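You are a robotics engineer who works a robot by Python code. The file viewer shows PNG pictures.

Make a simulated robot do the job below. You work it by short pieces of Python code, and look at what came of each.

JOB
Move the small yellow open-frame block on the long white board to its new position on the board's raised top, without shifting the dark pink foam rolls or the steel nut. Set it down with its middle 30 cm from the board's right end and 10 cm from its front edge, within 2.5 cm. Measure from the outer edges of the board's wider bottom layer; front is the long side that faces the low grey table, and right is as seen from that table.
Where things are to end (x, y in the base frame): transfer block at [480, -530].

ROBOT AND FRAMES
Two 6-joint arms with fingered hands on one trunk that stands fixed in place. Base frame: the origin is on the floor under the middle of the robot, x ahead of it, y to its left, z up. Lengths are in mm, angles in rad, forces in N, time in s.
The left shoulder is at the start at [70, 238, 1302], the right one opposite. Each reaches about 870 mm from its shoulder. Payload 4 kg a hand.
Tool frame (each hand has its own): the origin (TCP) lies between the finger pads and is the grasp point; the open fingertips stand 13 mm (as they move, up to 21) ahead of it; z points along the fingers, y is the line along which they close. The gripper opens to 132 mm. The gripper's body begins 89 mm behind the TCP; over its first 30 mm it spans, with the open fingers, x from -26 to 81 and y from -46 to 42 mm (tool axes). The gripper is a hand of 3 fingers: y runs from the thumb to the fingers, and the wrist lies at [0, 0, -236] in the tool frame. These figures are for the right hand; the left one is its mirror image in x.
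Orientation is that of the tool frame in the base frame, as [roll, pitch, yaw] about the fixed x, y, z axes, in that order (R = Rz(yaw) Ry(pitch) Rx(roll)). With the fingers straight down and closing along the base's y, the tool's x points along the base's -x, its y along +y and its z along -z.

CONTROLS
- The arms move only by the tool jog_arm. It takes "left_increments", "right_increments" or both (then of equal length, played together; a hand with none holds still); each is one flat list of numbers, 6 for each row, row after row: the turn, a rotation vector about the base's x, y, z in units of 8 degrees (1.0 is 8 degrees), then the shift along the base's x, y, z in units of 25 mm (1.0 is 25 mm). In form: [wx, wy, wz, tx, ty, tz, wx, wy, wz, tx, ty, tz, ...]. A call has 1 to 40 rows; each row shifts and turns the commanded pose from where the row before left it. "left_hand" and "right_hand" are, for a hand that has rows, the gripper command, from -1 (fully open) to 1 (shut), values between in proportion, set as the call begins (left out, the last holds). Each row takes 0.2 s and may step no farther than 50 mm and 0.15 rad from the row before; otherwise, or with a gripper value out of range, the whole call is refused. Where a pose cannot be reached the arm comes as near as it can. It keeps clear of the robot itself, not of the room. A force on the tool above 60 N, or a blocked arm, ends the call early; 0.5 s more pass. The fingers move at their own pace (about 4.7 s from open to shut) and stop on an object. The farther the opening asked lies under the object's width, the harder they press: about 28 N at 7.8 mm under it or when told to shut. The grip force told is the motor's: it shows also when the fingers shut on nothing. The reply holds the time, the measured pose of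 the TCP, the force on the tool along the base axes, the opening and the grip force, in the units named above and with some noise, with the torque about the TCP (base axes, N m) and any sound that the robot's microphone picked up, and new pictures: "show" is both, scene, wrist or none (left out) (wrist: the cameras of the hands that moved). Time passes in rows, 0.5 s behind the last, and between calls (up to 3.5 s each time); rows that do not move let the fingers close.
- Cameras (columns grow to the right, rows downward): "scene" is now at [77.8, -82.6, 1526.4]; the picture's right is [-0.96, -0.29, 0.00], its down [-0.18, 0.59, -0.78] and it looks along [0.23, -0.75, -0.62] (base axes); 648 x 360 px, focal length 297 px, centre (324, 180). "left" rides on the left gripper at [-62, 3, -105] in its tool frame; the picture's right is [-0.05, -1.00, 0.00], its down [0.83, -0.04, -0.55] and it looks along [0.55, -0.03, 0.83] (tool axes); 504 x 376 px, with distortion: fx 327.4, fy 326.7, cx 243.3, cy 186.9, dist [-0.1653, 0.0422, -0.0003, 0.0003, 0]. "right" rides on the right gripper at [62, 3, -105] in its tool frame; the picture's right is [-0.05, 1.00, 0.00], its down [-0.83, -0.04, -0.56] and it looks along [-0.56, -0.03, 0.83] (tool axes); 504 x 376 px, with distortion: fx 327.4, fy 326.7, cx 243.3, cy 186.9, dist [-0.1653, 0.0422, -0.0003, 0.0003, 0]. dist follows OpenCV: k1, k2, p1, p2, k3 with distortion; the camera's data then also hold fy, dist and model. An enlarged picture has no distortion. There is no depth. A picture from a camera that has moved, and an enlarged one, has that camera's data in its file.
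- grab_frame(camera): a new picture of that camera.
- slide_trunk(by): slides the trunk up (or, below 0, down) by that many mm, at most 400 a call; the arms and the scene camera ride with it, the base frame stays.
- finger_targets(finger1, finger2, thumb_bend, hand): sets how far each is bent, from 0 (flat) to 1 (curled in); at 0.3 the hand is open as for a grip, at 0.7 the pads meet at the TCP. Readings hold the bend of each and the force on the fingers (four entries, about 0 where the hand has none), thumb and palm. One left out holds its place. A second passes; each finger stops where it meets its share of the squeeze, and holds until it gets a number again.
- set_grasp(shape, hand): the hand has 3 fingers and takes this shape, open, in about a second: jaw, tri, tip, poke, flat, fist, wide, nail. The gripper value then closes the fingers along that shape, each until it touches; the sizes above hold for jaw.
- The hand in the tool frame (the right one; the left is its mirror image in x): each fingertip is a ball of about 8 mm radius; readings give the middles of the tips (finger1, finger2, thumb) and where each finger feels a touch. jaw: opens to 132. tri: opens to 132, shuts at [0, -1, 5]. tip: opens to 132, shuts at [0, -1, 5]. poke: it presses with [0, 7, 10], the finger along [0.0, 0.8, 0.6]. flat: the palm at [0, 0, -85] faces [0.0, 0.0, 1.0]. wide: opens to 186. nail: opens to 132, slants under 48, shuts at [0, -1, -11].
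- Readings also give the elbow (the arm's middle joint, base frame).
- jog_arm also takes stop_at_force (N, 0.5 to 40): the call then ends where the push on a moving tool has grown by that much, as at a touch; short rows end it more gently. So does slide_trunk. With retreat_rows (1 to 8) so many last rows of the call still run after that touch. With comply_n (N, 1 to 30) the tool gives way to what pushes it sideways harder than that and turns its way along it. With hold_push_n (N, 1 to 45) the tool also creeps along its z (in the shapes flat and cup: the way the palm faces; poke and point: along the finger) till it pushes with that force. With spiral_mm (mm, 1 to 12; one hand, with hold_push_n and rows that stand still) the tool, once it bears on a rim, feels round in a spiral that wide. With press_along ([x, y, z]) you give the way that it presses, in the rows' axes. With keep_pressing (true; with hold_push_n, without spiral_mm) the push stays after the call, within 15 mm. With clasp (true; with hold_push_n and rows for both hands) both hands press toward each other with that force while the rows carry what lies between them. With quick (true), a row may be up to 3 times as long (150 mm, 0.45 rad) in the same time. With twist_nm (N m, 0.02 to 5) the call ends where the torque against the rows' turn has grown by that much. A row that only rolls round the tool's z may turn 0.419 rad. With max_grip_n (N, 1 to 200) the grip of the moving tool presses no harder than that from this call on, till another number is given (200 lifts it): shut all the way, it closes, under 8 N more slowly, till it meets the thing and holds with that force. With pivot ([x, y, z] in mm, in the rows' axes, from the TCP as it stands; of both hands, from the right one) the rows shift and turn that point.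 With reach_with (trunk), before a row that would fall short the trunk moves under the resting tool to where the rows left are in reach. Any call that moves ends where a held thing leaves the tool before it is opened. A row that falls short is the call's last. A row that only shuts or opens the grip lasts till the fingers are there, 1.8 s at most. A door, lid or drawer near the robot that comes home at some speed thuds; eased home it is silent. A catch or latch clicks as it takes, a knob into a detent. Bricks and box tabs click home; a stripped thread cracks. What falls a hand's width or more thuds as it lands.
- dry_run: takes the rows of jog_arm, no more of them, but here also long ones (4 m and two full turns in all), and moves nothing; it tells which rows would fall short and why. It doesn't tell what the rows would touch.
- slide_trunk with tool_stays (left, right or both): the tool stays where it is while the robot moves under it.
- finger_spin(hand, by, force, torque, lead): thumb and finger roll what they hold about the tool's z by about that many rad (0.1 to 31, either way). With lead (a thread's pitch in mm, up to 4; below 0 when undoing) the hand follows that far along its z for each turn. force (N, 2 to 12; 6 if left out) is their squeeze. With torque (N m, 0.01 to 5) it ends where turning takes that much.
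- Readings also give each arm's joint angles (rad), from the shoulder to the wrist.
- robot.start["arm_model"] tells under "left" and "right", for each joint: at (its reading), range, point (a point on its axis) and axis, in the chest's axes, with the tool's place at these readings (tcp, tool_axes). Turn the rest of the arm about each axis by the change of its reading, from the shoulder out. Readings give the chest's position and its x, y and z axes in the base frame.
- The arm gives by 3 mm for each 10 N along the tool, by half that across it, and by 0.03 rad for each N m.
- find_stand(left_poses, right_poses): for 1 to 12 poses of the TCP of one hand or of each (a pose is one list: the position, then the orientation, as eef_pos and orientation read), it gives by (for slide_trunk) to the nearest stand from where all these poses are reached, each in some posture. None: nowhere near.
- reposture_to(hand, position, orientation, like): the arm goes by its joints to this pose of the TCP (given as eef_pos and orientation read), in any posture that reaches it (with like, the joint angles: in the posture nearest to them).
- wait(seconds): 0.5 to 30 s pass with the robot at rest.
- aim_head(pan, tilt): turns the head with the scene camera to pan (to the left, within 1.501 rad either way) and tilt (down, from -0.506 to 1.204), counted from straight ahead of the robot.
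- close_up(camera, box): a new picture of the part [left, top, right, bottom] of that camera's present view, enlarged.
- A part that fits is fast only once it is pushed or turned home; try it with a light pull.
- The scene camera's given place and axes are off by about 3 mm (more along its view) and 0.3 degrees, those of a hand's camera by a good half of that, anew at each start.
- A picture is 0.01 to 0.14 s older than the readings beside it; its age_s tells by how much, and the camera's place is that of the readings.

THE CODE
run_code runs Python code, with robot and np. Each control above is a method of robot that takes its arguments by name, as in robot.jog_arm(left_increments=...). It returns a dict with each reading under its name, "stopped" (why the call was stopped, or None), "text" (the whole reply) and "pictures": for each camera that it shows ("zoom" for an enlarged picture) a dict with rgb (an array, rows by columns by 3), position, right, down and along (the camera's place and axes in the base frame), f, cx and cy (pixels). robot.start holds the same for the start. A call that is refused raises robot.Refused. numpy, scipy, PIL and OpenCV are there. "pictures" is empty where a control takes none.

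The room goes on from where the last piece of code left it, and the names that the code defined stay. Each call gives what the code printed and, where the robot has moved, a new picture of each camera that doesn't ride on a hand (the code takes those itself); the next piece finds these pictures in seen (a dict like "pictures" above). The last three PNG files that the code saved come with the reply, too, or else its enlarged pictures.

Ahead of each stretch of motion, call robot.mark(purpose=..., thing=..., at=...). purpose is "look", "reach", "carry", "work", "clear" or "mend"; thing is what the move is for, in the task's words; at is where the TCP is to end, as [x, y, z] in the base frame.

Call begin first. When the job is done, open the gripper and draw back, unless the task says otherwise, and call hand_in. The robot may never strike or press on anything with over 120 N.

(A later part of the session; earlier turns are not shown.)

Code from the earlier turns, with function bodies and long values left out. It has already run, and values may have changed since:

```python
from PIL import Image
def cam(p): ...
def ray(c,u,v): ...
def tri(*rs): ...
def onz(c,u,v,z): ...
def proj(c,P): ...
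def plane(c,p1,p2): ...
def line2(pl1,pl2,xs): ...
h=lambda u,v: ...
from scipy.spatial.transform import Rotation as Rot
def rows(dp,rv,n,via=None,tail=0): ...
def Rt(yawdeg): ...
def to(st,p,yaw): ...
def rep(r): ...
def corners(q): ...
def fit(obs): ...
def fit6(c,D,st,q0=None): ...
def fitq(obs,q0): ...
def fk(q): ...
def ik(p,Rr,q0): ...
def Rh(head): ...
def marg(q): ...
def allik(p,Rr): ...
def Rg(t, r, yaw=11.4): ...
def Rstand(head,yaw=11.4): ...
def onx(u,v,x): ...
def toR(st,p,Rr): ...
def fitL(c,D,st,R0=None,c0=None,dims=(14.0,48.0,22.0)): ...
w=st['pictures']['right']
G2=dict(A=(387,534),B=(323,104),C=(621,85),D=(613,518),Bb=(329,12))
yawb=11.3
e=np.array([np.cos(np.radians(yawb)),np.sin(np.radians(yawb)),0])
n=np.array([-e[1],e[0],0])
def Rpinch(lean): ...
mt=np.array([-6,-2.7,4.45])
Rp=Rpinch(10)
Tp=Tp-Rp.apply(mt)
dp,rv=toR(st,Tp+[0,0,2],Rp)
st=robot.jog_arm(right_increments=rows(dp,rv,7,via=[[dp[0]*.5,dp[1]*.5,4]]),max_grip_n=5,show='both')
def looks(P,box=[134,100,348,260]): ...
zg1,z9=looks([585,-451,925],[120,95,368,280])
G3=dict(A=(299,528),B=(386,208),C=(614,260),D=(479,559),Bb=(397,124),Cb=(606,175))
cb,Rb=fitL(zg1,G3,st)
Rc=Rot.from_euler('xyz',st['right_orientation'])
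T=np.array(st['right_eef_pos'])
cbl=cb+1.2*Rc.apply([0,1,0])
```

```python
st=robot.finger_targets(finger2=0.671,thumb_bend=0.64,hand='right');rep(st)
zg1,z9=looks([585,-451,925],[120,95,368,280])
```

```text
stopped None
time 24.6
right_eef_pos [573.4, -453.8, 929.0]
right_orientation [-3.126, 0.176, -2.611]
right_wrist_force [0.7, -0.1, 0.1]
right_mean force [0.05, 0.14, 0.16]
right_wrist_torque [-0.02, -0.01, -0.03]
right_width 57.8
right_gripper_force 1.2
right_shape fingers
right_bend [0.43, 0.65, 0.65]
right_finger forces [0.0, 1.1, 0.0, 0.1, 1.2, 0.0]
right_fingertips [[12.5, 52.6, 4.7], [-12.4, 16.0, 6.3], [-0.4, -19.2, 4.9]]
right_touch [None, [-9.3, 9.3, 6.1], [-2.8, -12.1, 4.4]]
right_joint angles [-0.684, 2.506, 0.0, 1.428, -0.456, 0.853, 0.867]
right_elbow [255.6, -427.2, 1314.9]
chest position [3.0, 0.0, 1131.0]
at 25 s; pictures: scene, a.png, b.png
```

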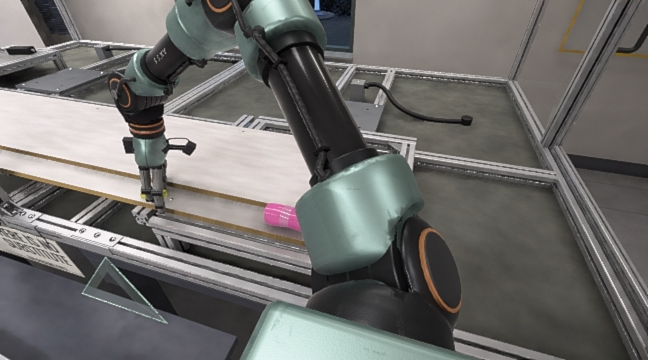

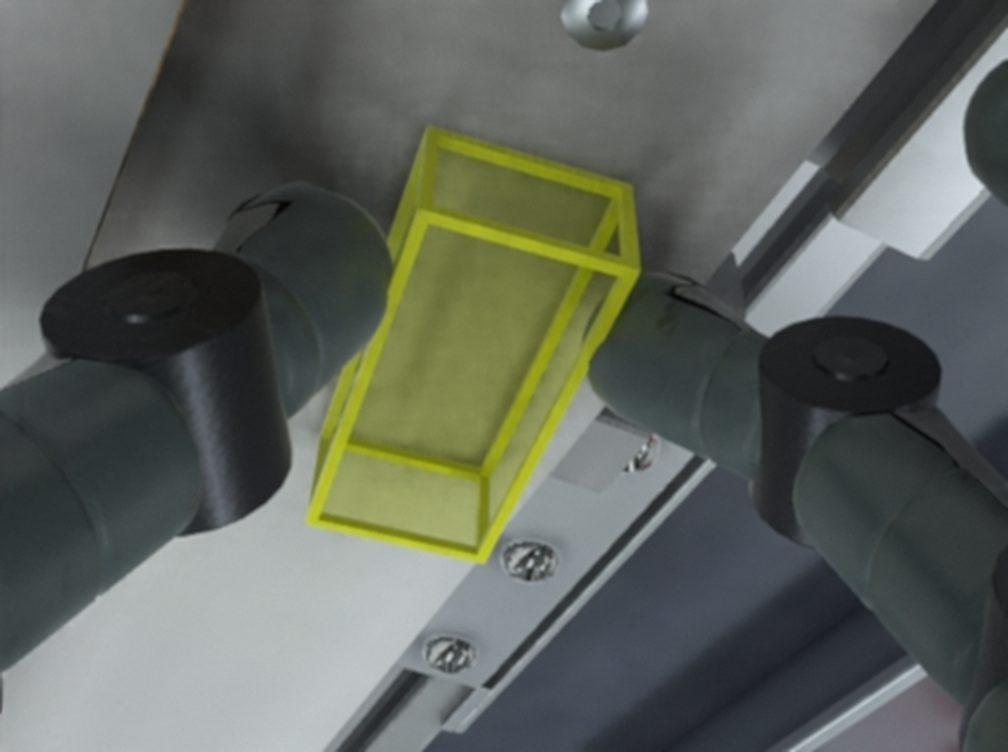

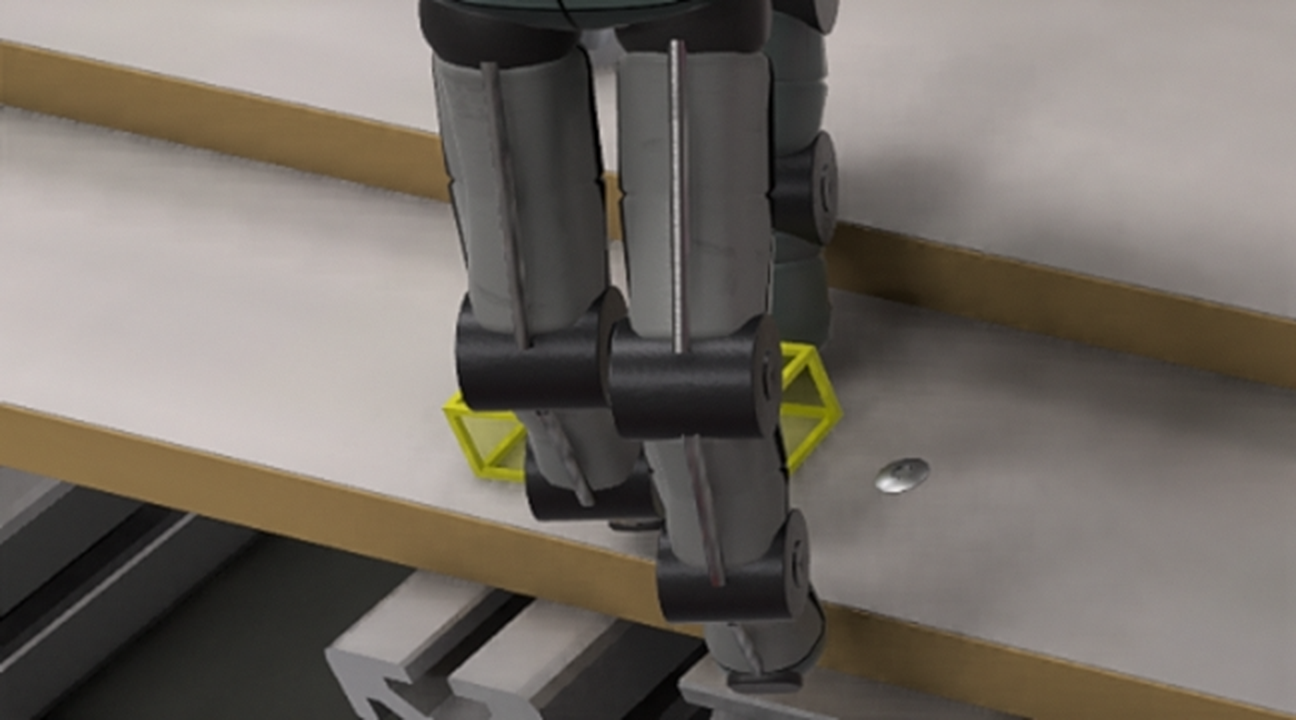

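```python
st=robot.wait(seconds=0.5);rep(st)
zg1,z9=looks([585,-451,925],[120,95,368,280])
Rc=Rot.from_euler('xyz',st['right_orientation']);T=np.array(st['right_eef_pos'])
pm=np.array([-6,-1.5,5.2]);P0=T+Rc.apply(pm);print('pinch',P0)
from math import comb
def bez(v,s):
    m=len(v)-1;return sum(comb(m,i)*(1-s)**(m-i)*s**i*np.array(v[i],float) for i in range(m+1))
for head in(-50,-55,-60):
    rv=Rstand(head,13).as_rotvec();q=np.array(st['right_joint angles']);print(head,np.degrees(np.linalg.norm(rv)))
    for s in np.linspace(0,1,21):
        Pp=bez([P0,P0+[0,0,65],[500,-540,995],[470,-600,995],[478,-526,985]],s)
        a=np.clip((s-.15)/.85,0,1)**1.3
        Rr=Rot.from_rotvec(rv*a)*Rc
        q,err=ik(Pp-Rr.apply(pm),Rr,q)
        if round(s*20)%2==0: print('  ',Pp,np.round(q,2).tolist(),round(err,1),round(marg(q),2),'f1',Pp+Rr.apply(np.array([12,52.6,5])-pm))
```

```text
stopped None
time 25.1
right_eef_pos [573.4, -453.8, 928.9]
right_orientation [-3.126, 0.176, -2.611]
right_wrist_force [-0.9, 0.2, -0.4]
right_mean force [-0.21, 0.21, 0.01]
right_wrist_torque [0.03, 0.04, 0.03]
right_width 58.1
right_gripper_force 2.3
right_shape fingers
right_bend [0.43, 0.66, 0.63]
right_finger forces [0.1, 1.9, 0.0, 0.0, 1.8, 0.1]
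right_fingertips [[12.5, 52.6, 4.7], [-11.5, 13.8, 5.4], [-0.4, -20.0, 3.4]]
right_touch [None, [-8.6, 7.9, 5.9], [-3.2, -12.7, 3.9]]
right_joint angles [-0.684, 2.506, 0.0, 1.428, -0.456, 0.853, 0.867]
right_elbow [255.6, -427.2, 1314.9]
chest position [3.0, -0.1, 1131.0]
pinch [ 580.1 -451.7  924.9]
-50 136.6350831606168
   [ 580.1 -451.7  924.9] [-0.71, 2.52, 0.0, 1.41, -0.43, 0.85, 0.86] 0.0 0.05 f1 [ 537.5 -414.   921.1]
   [ 575.8 -456.5  947.5] [-0.65, 2.5, -0.0, 1.41, -0.46, 0.9, 0.86] 0.0 0.06 f1 [ 533.2 -418.8  943.7]
   [ 564.8 -469.2  964.1] [-0.6, 2.48, 0.0, 1.42, -0.54, 0.96, 0.86] 0.0 0.08 f1 [ 520.7 -433.3  959.4]
   [ 549.7 -486.9  976. ] [-0.56, 2.5, -0.0, 1.46, -0.7, 1.0, 0.84] 0.0 0.07 f1 [ 501.4 -457.5  968.8]
   [ 532.9 -506.9  983.9] [-0.51, 2.5, -0.0, 1.53, -0.9, 1.03, 0.81] 0.0 0.06 f1 [ 480.3 -486.7  975.4]
   [ 516.1 -526.5  988.7] [-0.47, 2.5, 0.0, 1.65, -1.16, 1.05, 0.81] 0.0 0.06 f1 [ 460.4 -517.3  980.9]
   [ 501.1 -543.1  991.1] [-0.43, 2.49, 0.0, 1.79, -1.45, 1.09, 0.84] 0.0 0.08 f1 [ 444.4 -545.8  986.6]
   [ 489.1 -553.9  991.6] [-0.42, 2.45, -0.0, 1.95, -1.78, 1.17, 0.87] 0.0 0.12 f1 [ 433.9 -568.4  993.3]
   [ 480.9 -556.4  990.7] [-0.44, 2.38, 0.0, 2.11, -2.13, 1.32, 0.86] 0.0 0.19 f1 [ 430.4 -580.8 1001.2]
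   [ 477.1 -548.   988.4] [-0.49, 2.27, 0.0, 2.25, -2.49, 1.51, 0.76] 0.0 0.26 f1 [ 434.2 -578.9 1009.8]
   [ 478. -526.  985.] [-0.59, 2.14, 0.0, 2.35, -2.88, 1.68, 0.53] 0.0 -0.02 f1 [ 444.9 -558.7 1018. ]
-55 133.41701870279388
   [ 580.1 -451.7  924.9] [-0.71, 2.52, 0.0, 1.41, -0.43, 0.85, 0.86] 0.0 0.05 f1 [ 537.5 -414.   921.1]
   [ 575.8 -456.5  947.5] [-0.65, 2.5, -0.0, 1.41, -0.46, 0.9, 0.86] 0.0 0.06 f1 [ 533.2 -418.8  943.7]
   [ 564.8 -469.2  964.1] [-0.6, 2.48, 0.0, 1.42, -0.54, 0.96, 0.86] 0.0 0.08 f1 [ 520.8 -433.2  959.5]
   [ 549.7 -486.9  976. ] [-0.56, 2.5, -0.0, 1.45, -0.69, 1.01, 0.83] 0.0 0.07 f1 [ 501.5 -457.2  969.3]
   [ 532.9 -506.9  983.9] [-0.53, 2.51, -0.0, 1.51, -0.88, 1.05, 0.81] 0.0 0.05 f1 [ 480.5 -485.8  976.2]
   [ 516.1 -526.5  988.7] [-0.49, 2.52, -0.0, 1.62, -1.11, 1.07, 0.8] 0.0 0.05 f1 [ 460.6 -515.8  981.9]
   [ 501.1 -543.1  991.1] [-0.46, 2.51, 0.0, 1.75, -1.39, 1.1, 0.83] 0.0 0.05 f1 [ 444.2 -543.7  987.7]
   [ 489.1 -553.9  991.6] [-0.45, 2.5, 0.0, 1.91, -1.7, 1.17, 0.87] 0.0 0.07 f1 [ 433.3 -565.6  994.4]
   [ 480.9 -556.4  990.7] [-0.48, 2.46, -0.0, 2.07, -2.02, 1.29, 0.89] 0.0 0.1 f1 [ 429.1 -577.6 1002. ]
   [ 477.1 -548.   988.4] [-0.55, 2.42, 0.0, 2.21, -2.34, 1.47, 0.86] 0.0 0.14 f1 [ 432.2 -575.5 1010.2]
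   [ 478. -526.  985.] [-0.67, 2.39, -0.0, 2.31, -2.65, 1.66, 0.76] 0.0 0.18 f1 [ 442.2 -555.7 1018. ]
-60 130.25464493772068
   [ 580.1 -451.7  924.9] [-0.71, 2.52, 0.0, 1.41, -0.43, 0.85, 0.86] 0.0 0.05 f1 [ 537.5 -414.   921.1]
   [ 575.8 -456.5  947.5] [-0.65, 2.5, -0.0, 1.41, -0.46, 0.9, 0.86] 0.0 0.06 f1 [ 533.2 -418.8  943.7]
   [ 564.8 -469.2  964.1] [-0.6, 2.48, -0.0, 1.42, -0.54, 0.96, 0.86] 0.0 0.08 f1 [ 520.8 -433.2  959.6]
   [ 549.7 -486.9  976. ] [-0.57, 2.5, 0.0, 1.44, -0.68, 1.02, 0.83] 0.0 0.06 f1 [ 501.7 -456.8  969.7]
   [ 532.9 -506.9  983.9] [-0.54, 2.52, -0.0, 1.49, -0.86, 1.06, 0.8] 0.0 0.05 f1 [ 480.7 -485.   977. ]
   [ 516.1 -526.5  988.7] [-0.51, 2.53, 0.0, 1.59, -1.08, 1.09, 0.79] 0.0 0.03 f1 [ 460.7 -514.4  983. ]
   [ 501.1 -543.1  991.1] [-0.49, 2.54, -0.0, 1.71, -1.33, 1.12, 0.81] 0.0 0.03 f1 [ 444.2 -541.5  988.9]
   [ 489.1 -553.9  991.6] [-0.49, 2.54, -0.0, 1.86, -1.62, 1.17, 0.85] 0.0 0.03 f1 [ 432.9 -562.8  995.4]
   [ 480.9 -556.4  990.7] [-0.52, 2.53, -0.0, 2.01, -1.91, 1.27, 0.89] 0.0 0.03 f1 [ 428.1 -574.3 1002.8]
   [ 477.1 -548.   988.4] [-0.59, 2.54, 0.0, 2.15, -2.2, 1.42, 0.91] 0.0 0.03 f1 [ 430.4 -572.1 1010.6]
   [ 478. -526.  985.] [-0.71, 2.56, 0.0, 2.26, -2.46, 1.61, 0.88] 0.0 0.01 f1 [ 439.7 -552.5 1018. ]
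at 25 s; pictures: scene, a.png, b.png
```

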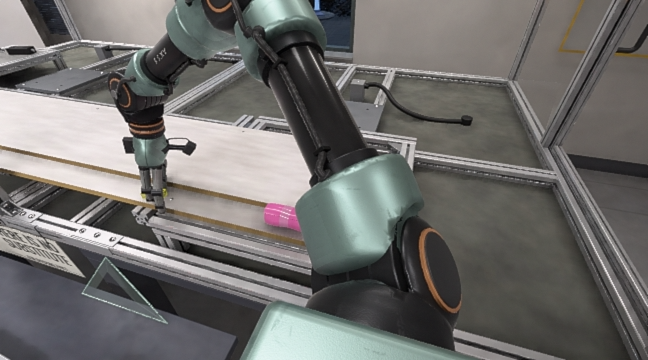

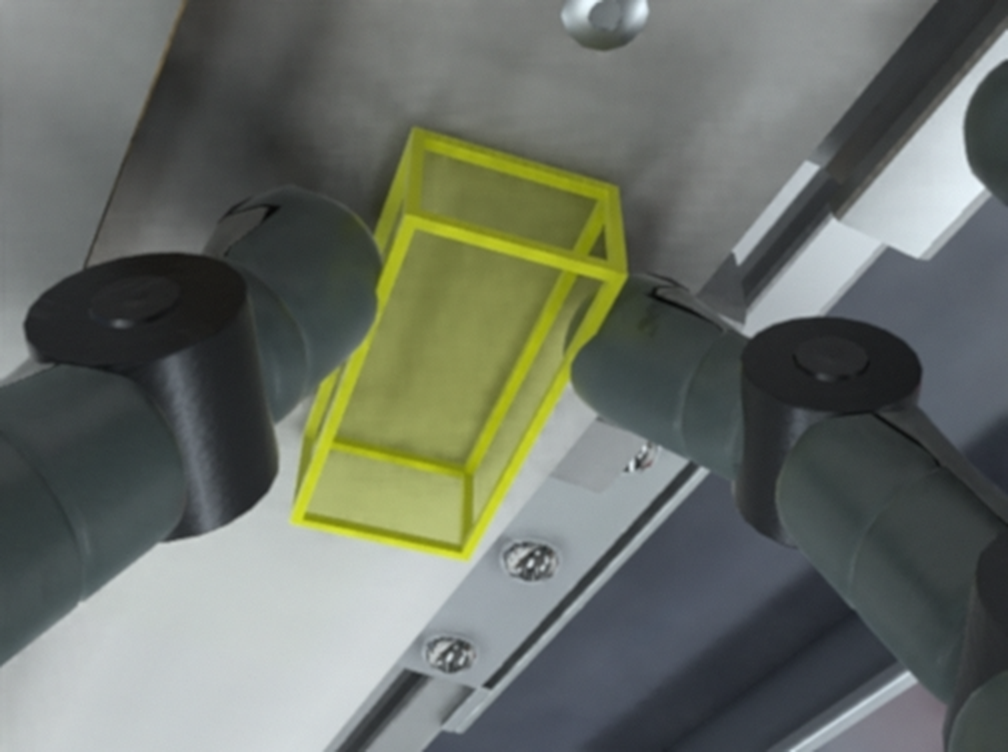

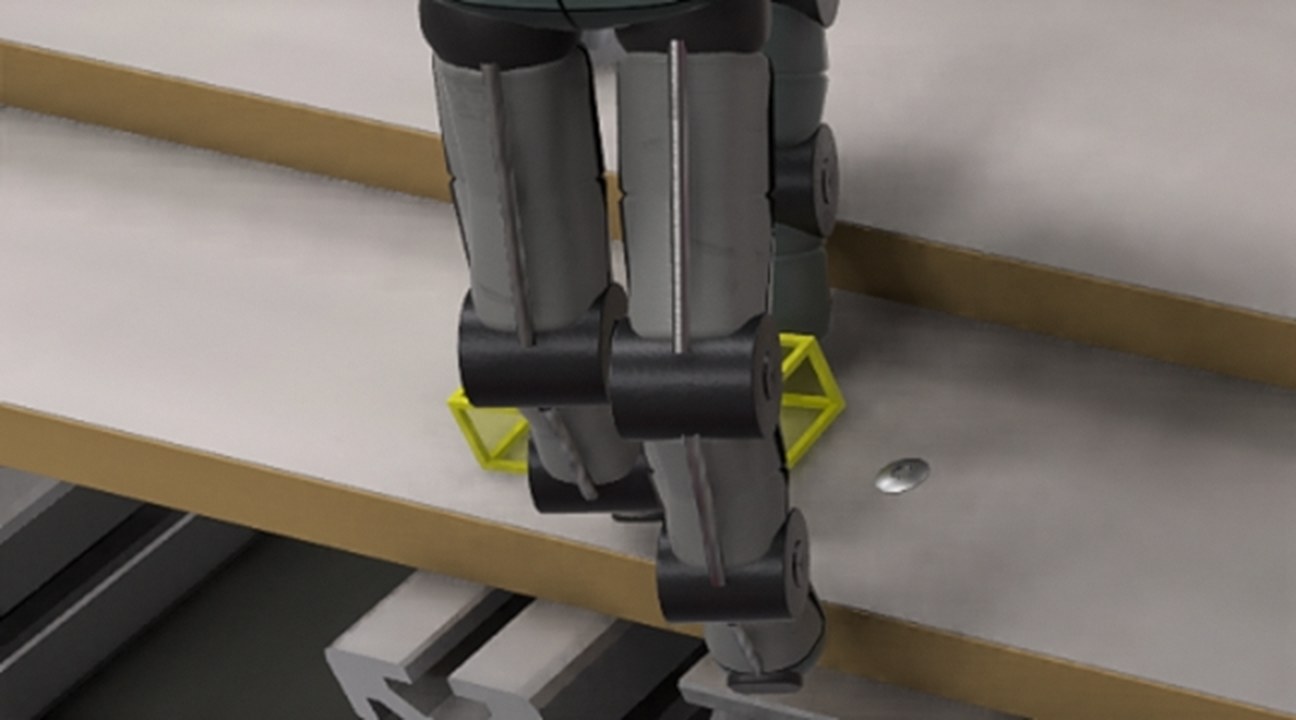

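```python
G4=dict(A=(291,524),B=(403,213),C=(629,273),D=(467,561),Bb=(414,126),Cb=(620,187))
cb,Rb=fitL(zg1,G4,st)
Rc0=Rc;rvS=Rstand(-55,9.3).as_rotvec()
Rb_tool=Rc.inv()*Rb;cb_tool=Rc.inv().apply(cb-T)
def pose(s):
    Pp=bez([P0,P0+[0,0,65],[500,-540,995],[470,-600,995],[478,-526,985]],s)
    a=np.clip((s-.15)/.85,0,1)**1.3
    Rr=Rot.from_rotvec(rvS*a)*Rc0
    return Pp-Rr.apply(pm),Rr
def inc_from(ps):
    o=[]
    for (p,r),(p2,r2) in zip(ps[:-1],ps[1:]):
        o+=list(np.degrees((r2*r.inv()).as_rotvec())/8)+list((p2-p)/25)
    return [float(x) for x in o]
sm=lambda n:(lambda t:t*t*(3-2*t))(np.linspace(0,1,n+1))
print(robot.dry_run(right_increments=inc_from([pose(s) for s in np.linspace(0,1,36)]))['text'])
inc=inc_from([pose(s) for s in 0.6*sm(15)])
print(np.abs(np.array(inc).reshape(-1,6)).max(0))
d=robot.dry_run(right_increments=inc)['text']
if d.startswith('every row'):
    robot.mark(purpose='carry',thing='small yellow open-frame block',at=[478,-526,972])
    st=robot.jog_arm(right_increments=inc);rep(st)
    zg1,z9=looks(st['right_eef_pos'],[120,95,368,280])
```

```text
centre [ 591.9 -451.6  921. ] rpy [-0.2  1.1  8.1] rms 1.32 in tool [-15.4  -7.4  10.9] long axis [-0.99, -0.142, 0.019]
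every row is in reach
right fingertips at the last pose, as now bent (base frame): [[444.0, -555.0, 1023.0], [463.0, -536.0, 987.0], [493.0, -515.0, 986.0]]
[0.7 0.3 0.7 0.4 0.5 0.4]
stopped None
time 28.4
right_eef_pos [496.4, -545.8, 999.3]
right_orientation [-2.893, -0.566, -1.949]
right_wrist_force [-0.7, 0.0, -0.4]
right_wrist_torque [0.01, 0.0, 0.02]
right_width 57.2
right_gripper_force 2.8
right_shape fingers
right_bend [0.43, 0.65, 0.64]
right_finger forces [0.1, 2.7, 0.1, 0.1, 2.7, 0.0]
right_fingertips [[12.5, 52.6, 4.7], [-12.5, 15.3, 5.5], [0.3, -19.2, 3.7]]
right_touch [None, [-9.7, 9.4, 6.1], [-3.4, -12.0, 4.8]]
right_joint angles [-0.454, 2.517, 0.0, 1.751, -1.377, 1.126, 0.789]
right_elbow [212.0, -424.3, 1349.9]
chest position [2.8, 0.0, 1131.0]
at 28 s; pictures: scene, a.png, b.png
```

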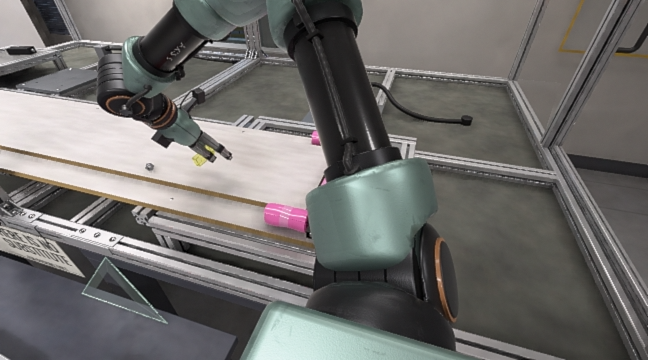

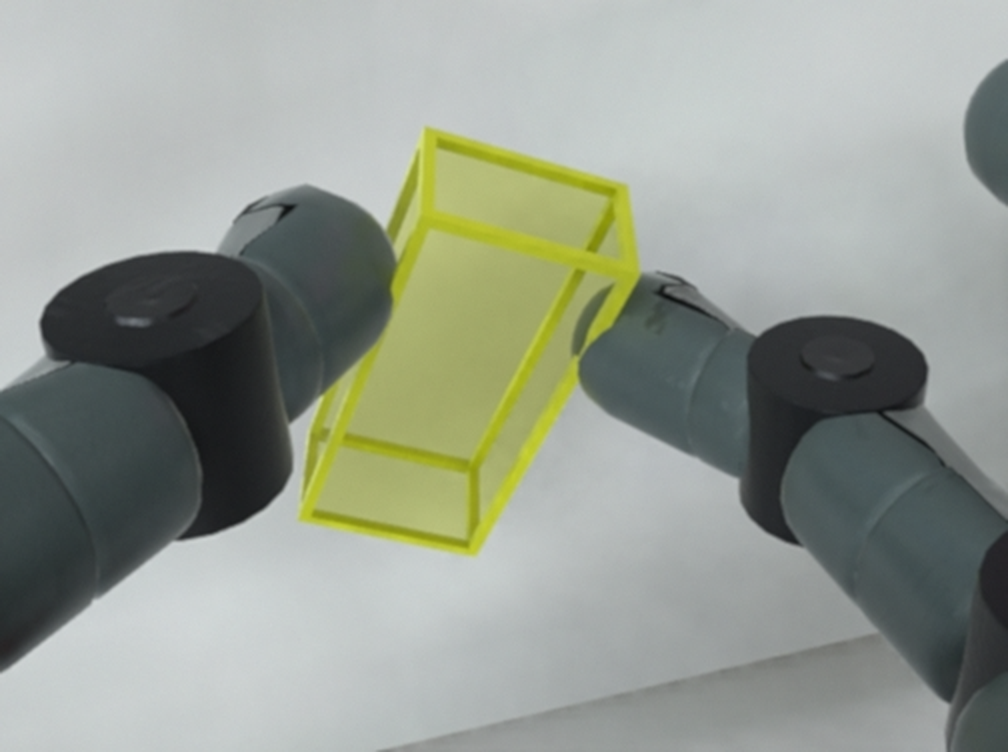

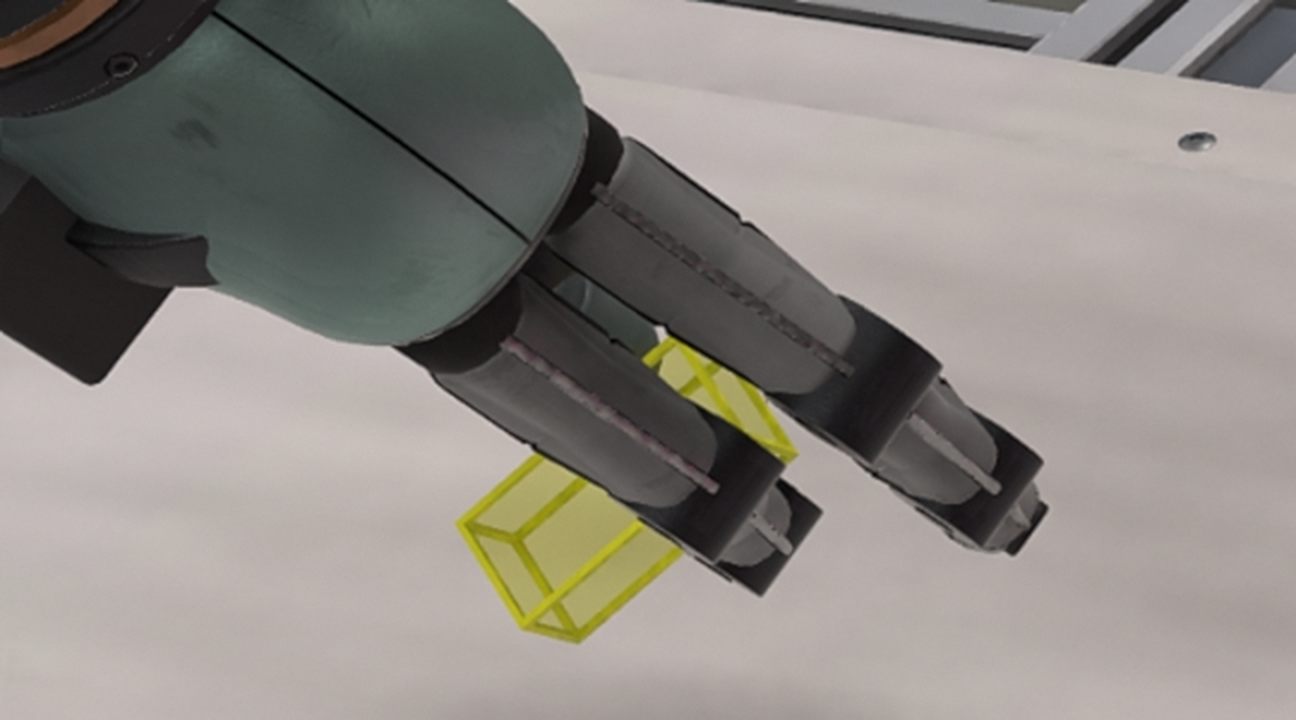

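```python
Rc=Rot.from_euler('xyz',st['right_orientation']);T=np.array(st['right_eef_pos'])
G5=dict(A=(298,519),B=(420,216),C=(641,274),D=(476,556),Bb=(426,126),Cb=(627,185))
cb,Rb=fitL(zg1,G5,st,R0=Rc*Rb_tool,c0=T+Rc.apply(cb_tool))
print('change in hand',np.degrees(((Rc.inv()*Rb)*Rb_tool.inv()).as_rotvec()))
Rb_tool=Rc.inv()*Rb;cb_tool=Rc.inv().apply(cb-T)
Rbf=Rstand(-55,0)   # block frame when standing
Rf=Rbf*Rb_tool.inv();Tf=np.array([480,-529.5,964])-Rf.apply(cb_tool)
print(Rbf.apply([-1,0,0]),Tf,'wrist',Tf+Rf.apply([0,0,-236]),'box',Tf+Rf.apply([-50,-15,-90]),Tf+Rf.apply([-50,15,-90]))
rv=(Rf*Rc.inv()).as_rotvec();print(np.degrees(np.linalg.norm(rv)))
ps=[(bez([T,[470,-572,998],Tf],s),Rot.from_rotvec(rv*s)*Rc) for s in sm(18)]
q=np.array(st['right_joint angles']);ms=[];lows=[]
C0=np.array(list(corners([0,0,-7,14,48,22,0]).values()))
for p,r in ps:
    q,_=ik(p,r,q);ms.append(round(marg(q),2));lows.append(round(float((p+r.apply(cb_tool+Rb_tool.apply(C0)))[:,2].min())))
print(ms,lows)
inc=inc_from(ps)
d=robot.dry_run(right_increments=inc+[0,0,0,0,0,-0.7])['text'];print(d)
if d.startswith('every row') and min(ms)>0.01:
    robot.mark(purpose='carry',thing='small yellow open-frame block',at=[float(x) for x in Tf-[0,0,10]])
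    st=robot.jog_arm(right_increments=inc);rep(st)
    zg1,z9=looks([480,-530,955],[120,95,368,280])
```

```text
centre [ 507.5 -541.9  981.7] rpy [-34.1  34.2  37.4] rms 0.64 in tool [-16.   -6.   12.6] long axis [-0.657, -0.503, 0.562]
change in hand [1.3 1.1 0.6]
[0. 0. 1.] [ 476.2 -521.3  983.1] wrist [ 360.2 -321.  1029.1] box [ 421.7 -439.2  949.8] [ 399.  -455.   961.5]
75.79335851087164
[0.04, 0.04, 0.04, 0.04, 0.04, 0.04, 0.04, 0.04, 0.04, 0.05, 0.05, 0.05, 0.06, 0.06, 0.07, 0.07, 0.07, 0.07, 0.07] [958, 958, 957, 956, 955, 954, 952, 950, 949, 947, 946, 944, 943, 942, 941, 941, 940, 940, 940]
every row is in reach
right fingertips at the last pose, as now bent (base frame): [[444.0, -552.0, 996.0], [462.0, -534.0, 960.0], [492.0, -514.0, 958.0]]
stopped None
time 32.3
right_eef_pos [475.8, -519.6, 983.9]
right_orientation [2.044, -1.123, 0.087]
right_wrist_force [0.4, 0.4, 0.2]
right_wrist_torque [-0.01, 0.01, 0.02]
right_width 57.2
right_gripper_force 3.0
right_shape fingers
right_bend [0.43, 0.65, 0.64]
right_finger forces [0.0, 2.7, 0.0, 0.1, 2.8, 0.1]
right_fingertips [[12.5, 52.6, 4.7], [-12.5, 15.3, 5.5], [0.3, -19.2, 3.7]]
right_touch [None, [-8.8, 9.2, 5.6], [-3.4, -11.6, 4.4]]
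right_joint angles [-0.691, 2.492, 0.0, 2.297, -2.52, 1.621, 0.749]
right_elbow [255.4, -427.5, 1310.4]
chest position [2.7, 0.1, 1131.0]
at 32 s; pictures: scene, a.png, b.png
```

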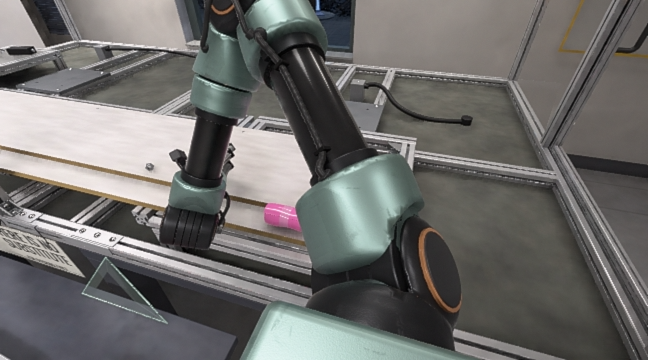

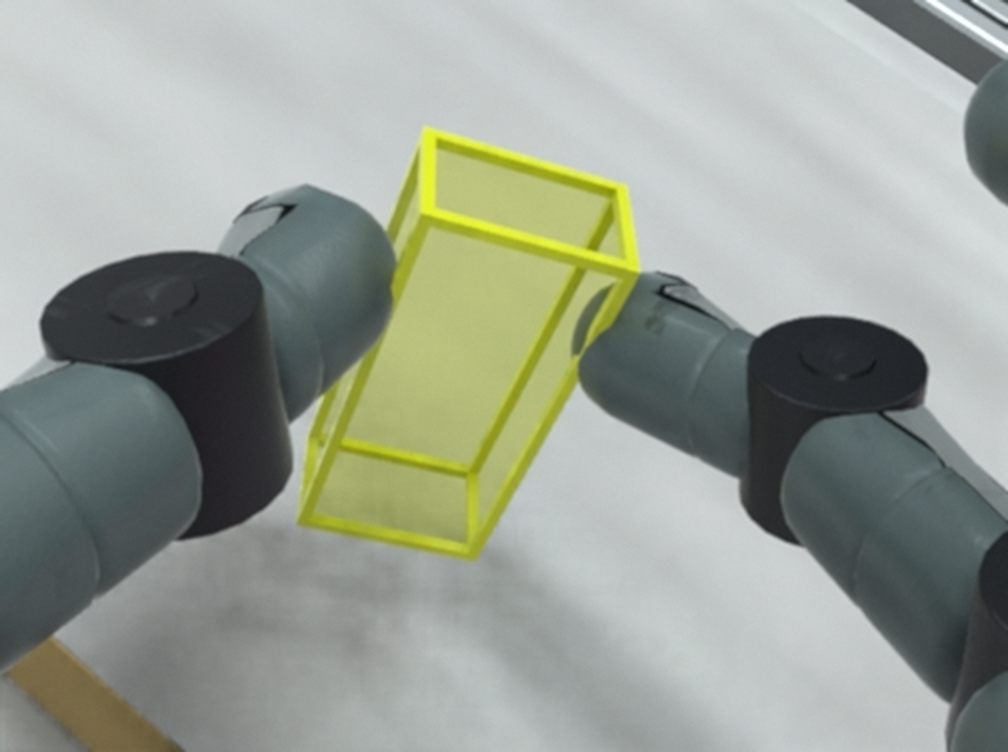

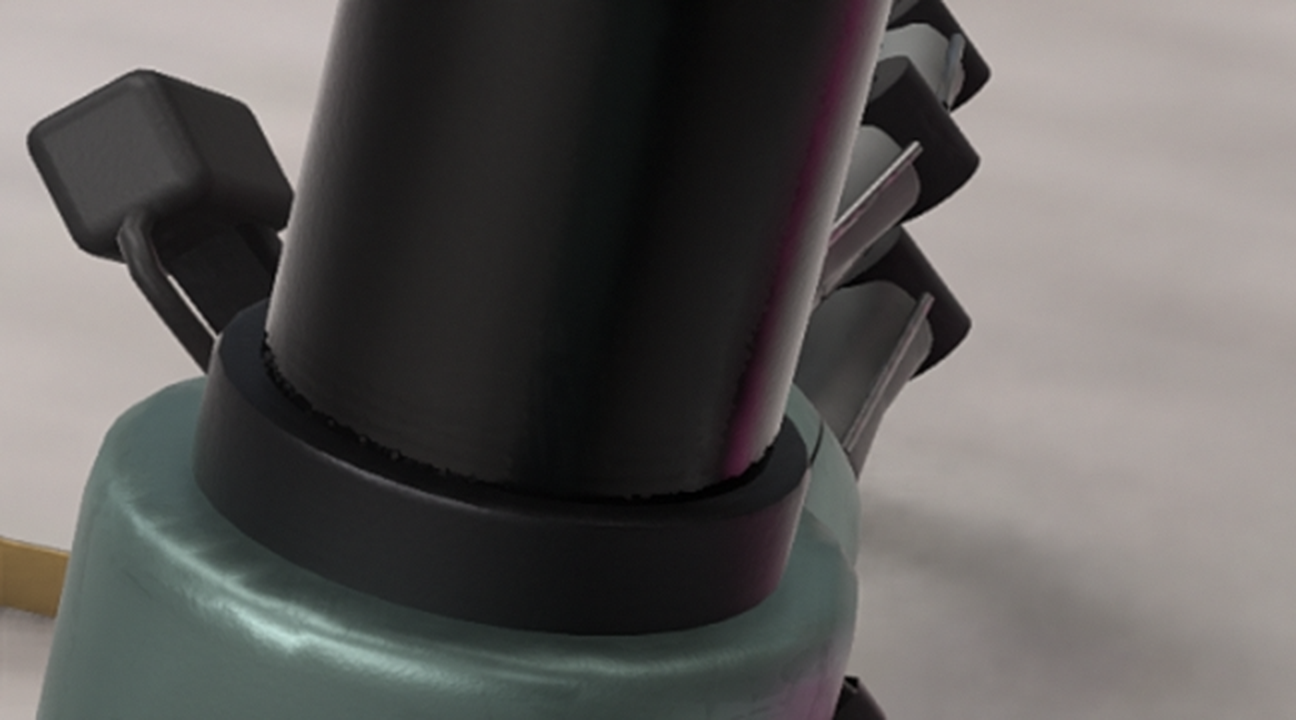

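```python
Rc=Rot.from_euler('xyz',st['right_orientation']);T=np.array(st['right_eef_pos'])
G6=dict(A=(297,524),B=(420,215),C=(641,273),D=(475,561),Bb=(426,126),Cb=(627,185))
cb,Rb=fitL(zg1,G6,st,R0=Rc*Rb_tool,c0=T+Rc.apply(cb_tool))
for px in[(50,637),(185,752),(8,677),(97,752)]:
    o,d=ray(zg1,*h(*px));print(o+d*(-490.8-o[1])/d[1])
```

```text
centre [ 480.4 -527.   965.7] rpy [ -9.9  88.8 114.8] rms 0.74 in tool [-14.7  -6.6  12.1] long axis [0.009, -0.02, 1.0]
[ 497.7 -490.8  929.2]
[ 477.5 -490.8  930.1]
[ 502.6 -490.8  913.8]
[ 488.  -490.8  915. ]
at 32 s; pictures: none, as the robot has not moved
```

```python
inc=[]
for dz_,f in zip([2,3,2.5,1.5],[.3,.4,.3,0]): inc+=[0,0,0,0,-1.8*f/25,-dz_/25]
inc+=[0,0,0,0,0,-0.7/25]*9
st=robot.jog_arm(right_increments=inc,stop_at_force=1.2);rep(st)
zg1,z9=looks([480,-530,955],[120,95,368,280])
```

```text
stopped stopped in row 11 (right hand): the force on the tool changed by as much as was asked; the commanded pose now lies on the row's line, as far along as the tool got
time 34.9
right_eef_pos [475.7, -521.1, 972.4]
right_orientation [2.044, -1.123, 0.085]
right_wrist_force [-0.2, -0.4, 0.9]
right_wrist_torque [0.01, 0.01, -0.01]
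right_width 57.0
right_gripper_force 2.6
right_shape fingers
right_bend [0.43, 0.65, 0.64]
right_finger forces [0.0, 2.6, 0.0, 0.1, 2.7, 0.0]
right_fingertips [[12.5, 52.6, 4.7], [-11.9, 15.0, 6.8], [0.3, -19.2, 3.7]]
right_touch [None, [-9.4, 9.1, 6.2], [-2.7, -12.7, 5.4]]
right_joint angles [-0.735, 2.496, 0.0, 2.278, -2.534, 1.621, 0.777]
right_elbow [264.0, -429.0, 1302.1]
chest position [2.6, 0.2, 1131.0]
at 35 s; pictures: scene, a.png, b.png
```

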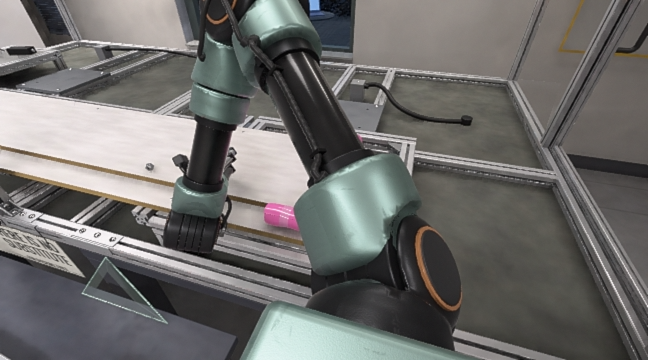

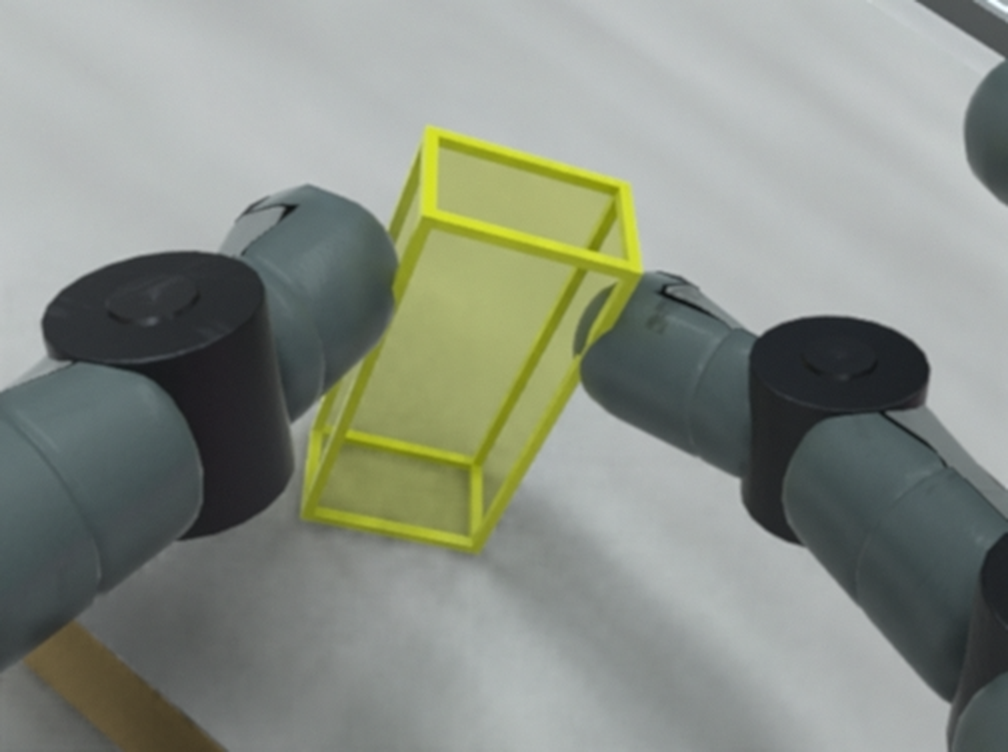

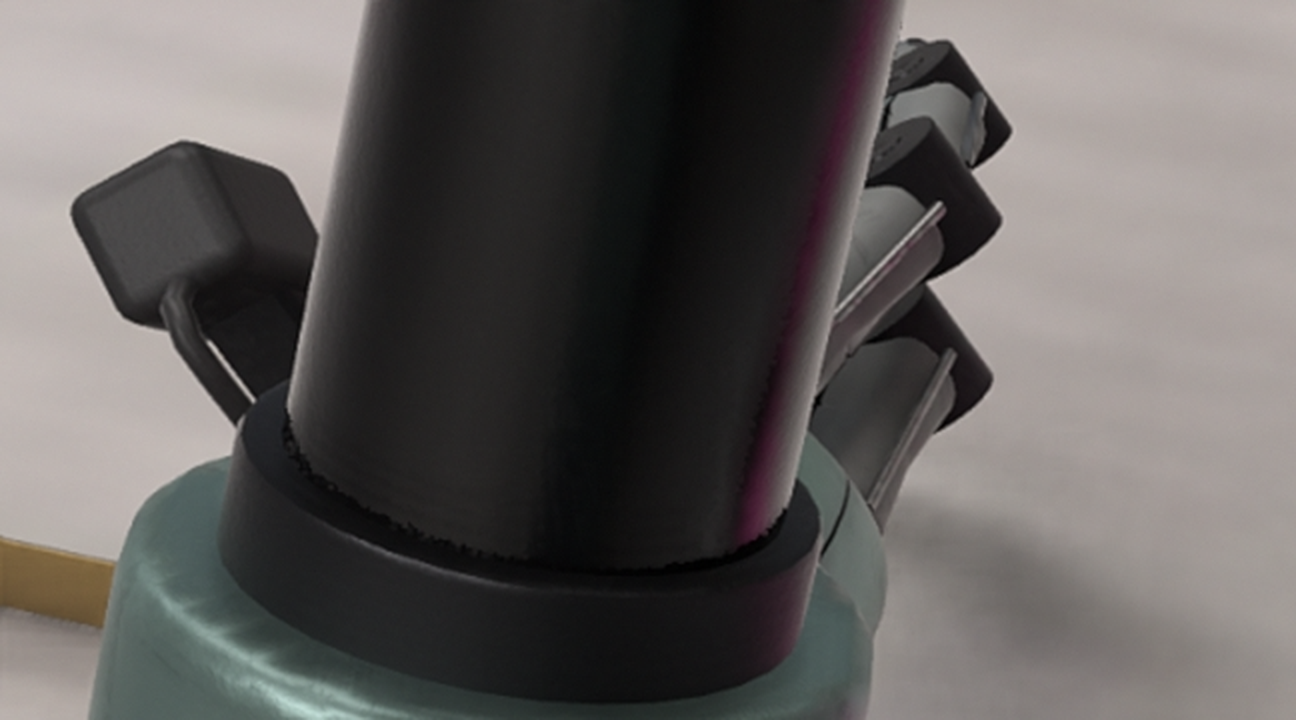

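```python
robot.mark(purpose='clear',thing='small yellow open-frame block',at=[440,-520,1130])
st=robot.finger_targets(finger2=0.53,thumb_bend=0.53,hand='right');rep(st)
zg1,z9=looks([480,-530,955],[100,80,388,295])
Rc=Rot.from_euler('xyz',st['right_orientation']);T=np.array(st['right_eef_pos'])
ps=[(bez([T,T+[-6,6,70],[440,-520,1130]],s),Rot.from_rotvec(-rv*0.5*s**2)*Rc) for s in sm(13)]
q=np.array(st['right_joint angles']);ms=[]
for p,r in ps:
    q,_=ik(p,r,q);ms.append(round(marg(q),2))
print(ms,np.round(q,2).tolist(),fk(q)[2][3],fk(q)[2][5])
inc=inc_from(ps);print(robot.dry_run(right_increments=inc)['text'])
```

```text
stopped None
time 36.2
right_eef_pos [475.8, -521.3, 972.3]
right_orientation [2.044, -1.123, 0.085]
right_wrist_force [-0.1, 0.4, -0.5]
right_mean force [-0.28, 0.11, -0.01]
right_wrist_torque [0.01, -0.01, 0.03]
right_width 67.9
right_gripper_force 0.1
right_shape fingers
right_bend [0.43, 0.62, 0.58]
right_finger forces [0.1, 0.0, 0.0, 0.1, 0.0, 0.0]
right_fingertips [[12.5, 52.6, 4.7], [-11.4, 19.2, 6.7], [-0.3, -29.8, 5.0]]
right_joint angles [-0.735, 2.494, 0.0, 2.278, -2.534, 1.621, 0.777]
right_elbow [264.0, -429.0, 1302.1]
chest position [2.7, 0.1, 1131.0]
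[0.04, 0.05, 0.05, 0.06, 0.07, 0.07, 0.05, 0.03, -0.0, -0.03, -0.05, -0.06, -0.07, -0.07] [-0.11, 2.63, -0.0, 2.14, -1.68, 1.35, 0.55] [ 127.9 -393.5 1407.8] [ 394.8 -323.  1252.3]
right hand would fall short: row 10, 12 (row 10: joint 2 at its end (1 is at the shoulder); short by 8.0 mm and 0.052 rad; the last pose is in reach with the trunk moved by 50.0 mm; with reach_with the robot looks for a place from which the rows are in reach)
right fingertips at the last pose, as now bent (base frame): [[392.0, -543.0, 1138.0], [420.0, -526.0, 1116.0], [470.0, -518.0, 1127.0]]
at 36 s; pictures: scene, a.png, b.png
```

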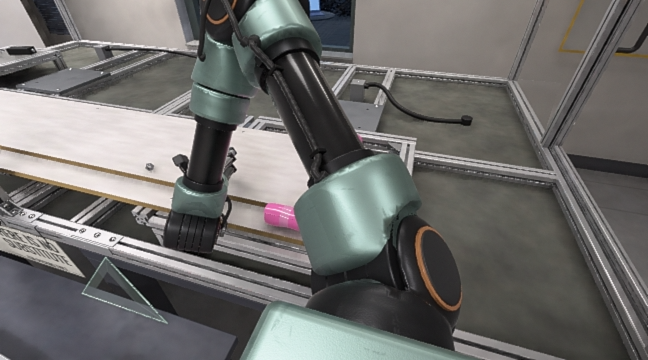

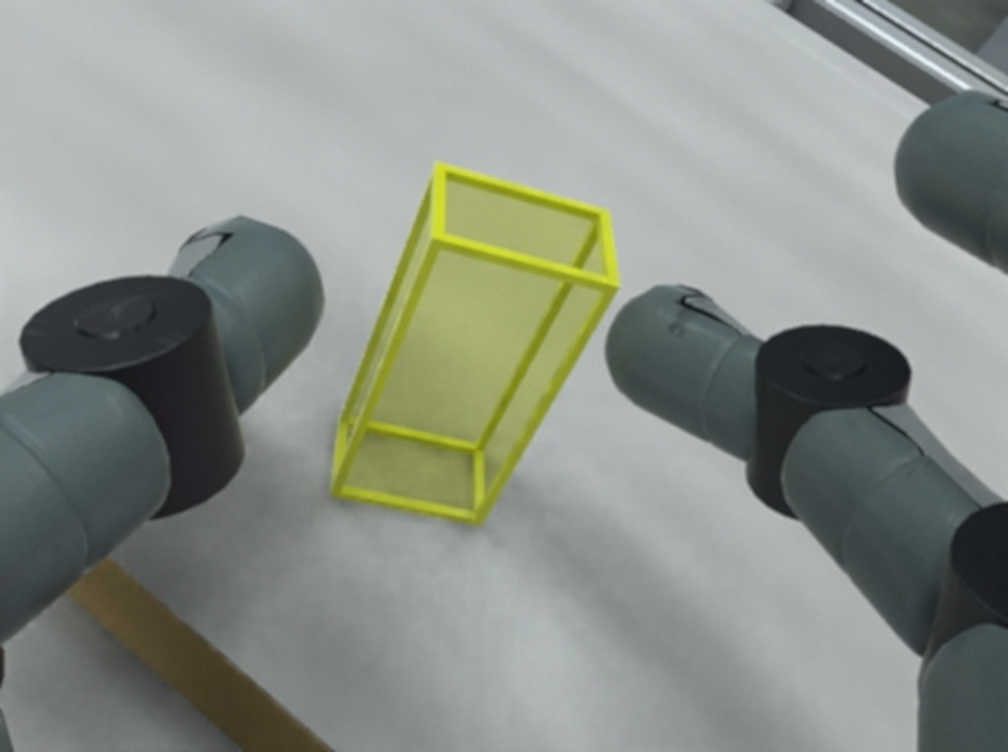

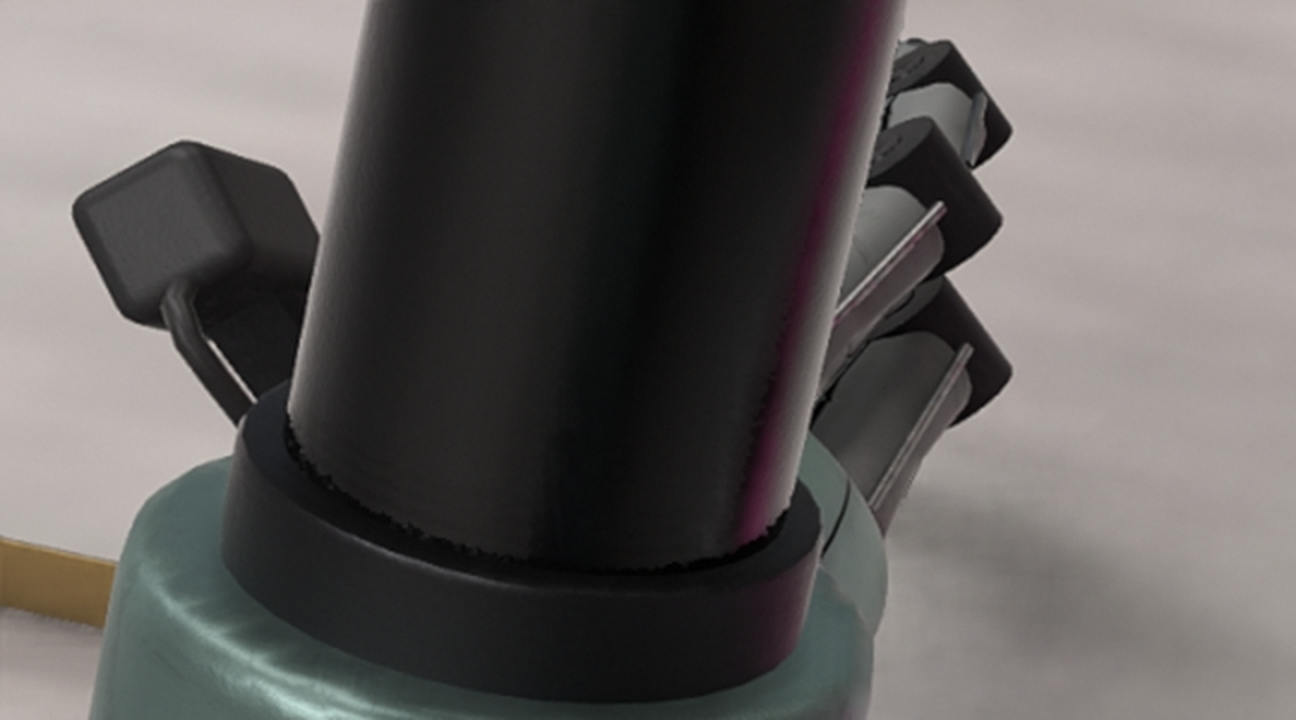

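```python
ps=[(bez([T,T+[0,0,80],[440,-522,1135]],s),Rc) for s in sm(13)]
q=np.array(st['right_joint angles']);ms=[]
for p,r in ps:
    q,_=ik(p,r,q);ms.append(round(marg(q),2))
print(ms,np.round(q,2).tolist(),fk(q)[2][3],fk(q)[2][5])
inc=[0.]*6+inc_from(ps);d=robot.dry_run(right_increments=inc)['text'];print(d)
if d.startswith('every row') and min(ms)>0.01:
    robot.mark(purpose='clear',thing='small yellow open-frame block',at=[440,-522,1135])
    st=robot.jog_arm(right_increments=inc,right_hand=-1);rep(st)
    zg1,z9=looks([480,-530,950],[0,0,504,376])
    zr=robot.close_up(camera='scene',box=[110,110,380,260])['pictures']['zoom']
    Image.fromarray(zr['rgb']).resize((1296,720),Image.LANCZOS).save('c.png')
```

```text
[0.04, 0.05, 0.06, 0.08, 0.11, 0.14, 0.16, 0.14, 0.12, 0.1, 0.09, 0.08, 0.07, 0.07] [-0.02, 2.14, 0.0, 2.44, -2.47, 1.73, 0.08] [ 101.2 -508.  1304. ] [ 325.5 -320.6 1181.7]
every row is in reach
right fingertips at the last pose, as now bent (base frame): [[409.0, -554.0, 1165.0], [423.0, -540.0, 1131.0], [466.0, -511.0, 1122.0]]
stopped None
time 40.1
right_eef_pos [439.3, -523.5, 1135.1]
right_orientation [2.046, -1.123, 0.084]
right_wrist_force [0.1, -0.6, -0.4]
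right_wrist_torque [-0.03, 0.03, -0.01]
right_width 131.5
right_gripper_force 0.1
right_shape jaw
right_bend [0.29, 0.3, 0.3]
right_finger forces [0.0, 0.0, 0.0, 0.0, 0.1, 0.0]
right_fingertips [[11.8, 74.8, 5.5], [-12.2, 73.9, 5.3], [0.1, -75.0, 4.7]]
right_joint angles [0.021, 2.077, 0.0, 2.452, -2.491, 1.759, 0.023]
right_elbow [99.4, -516.7, 1287.7]
chest position [2.3, -1.1, 1131.9]
at 40 s; pictures: scene, a.png, b.png, c.png
```

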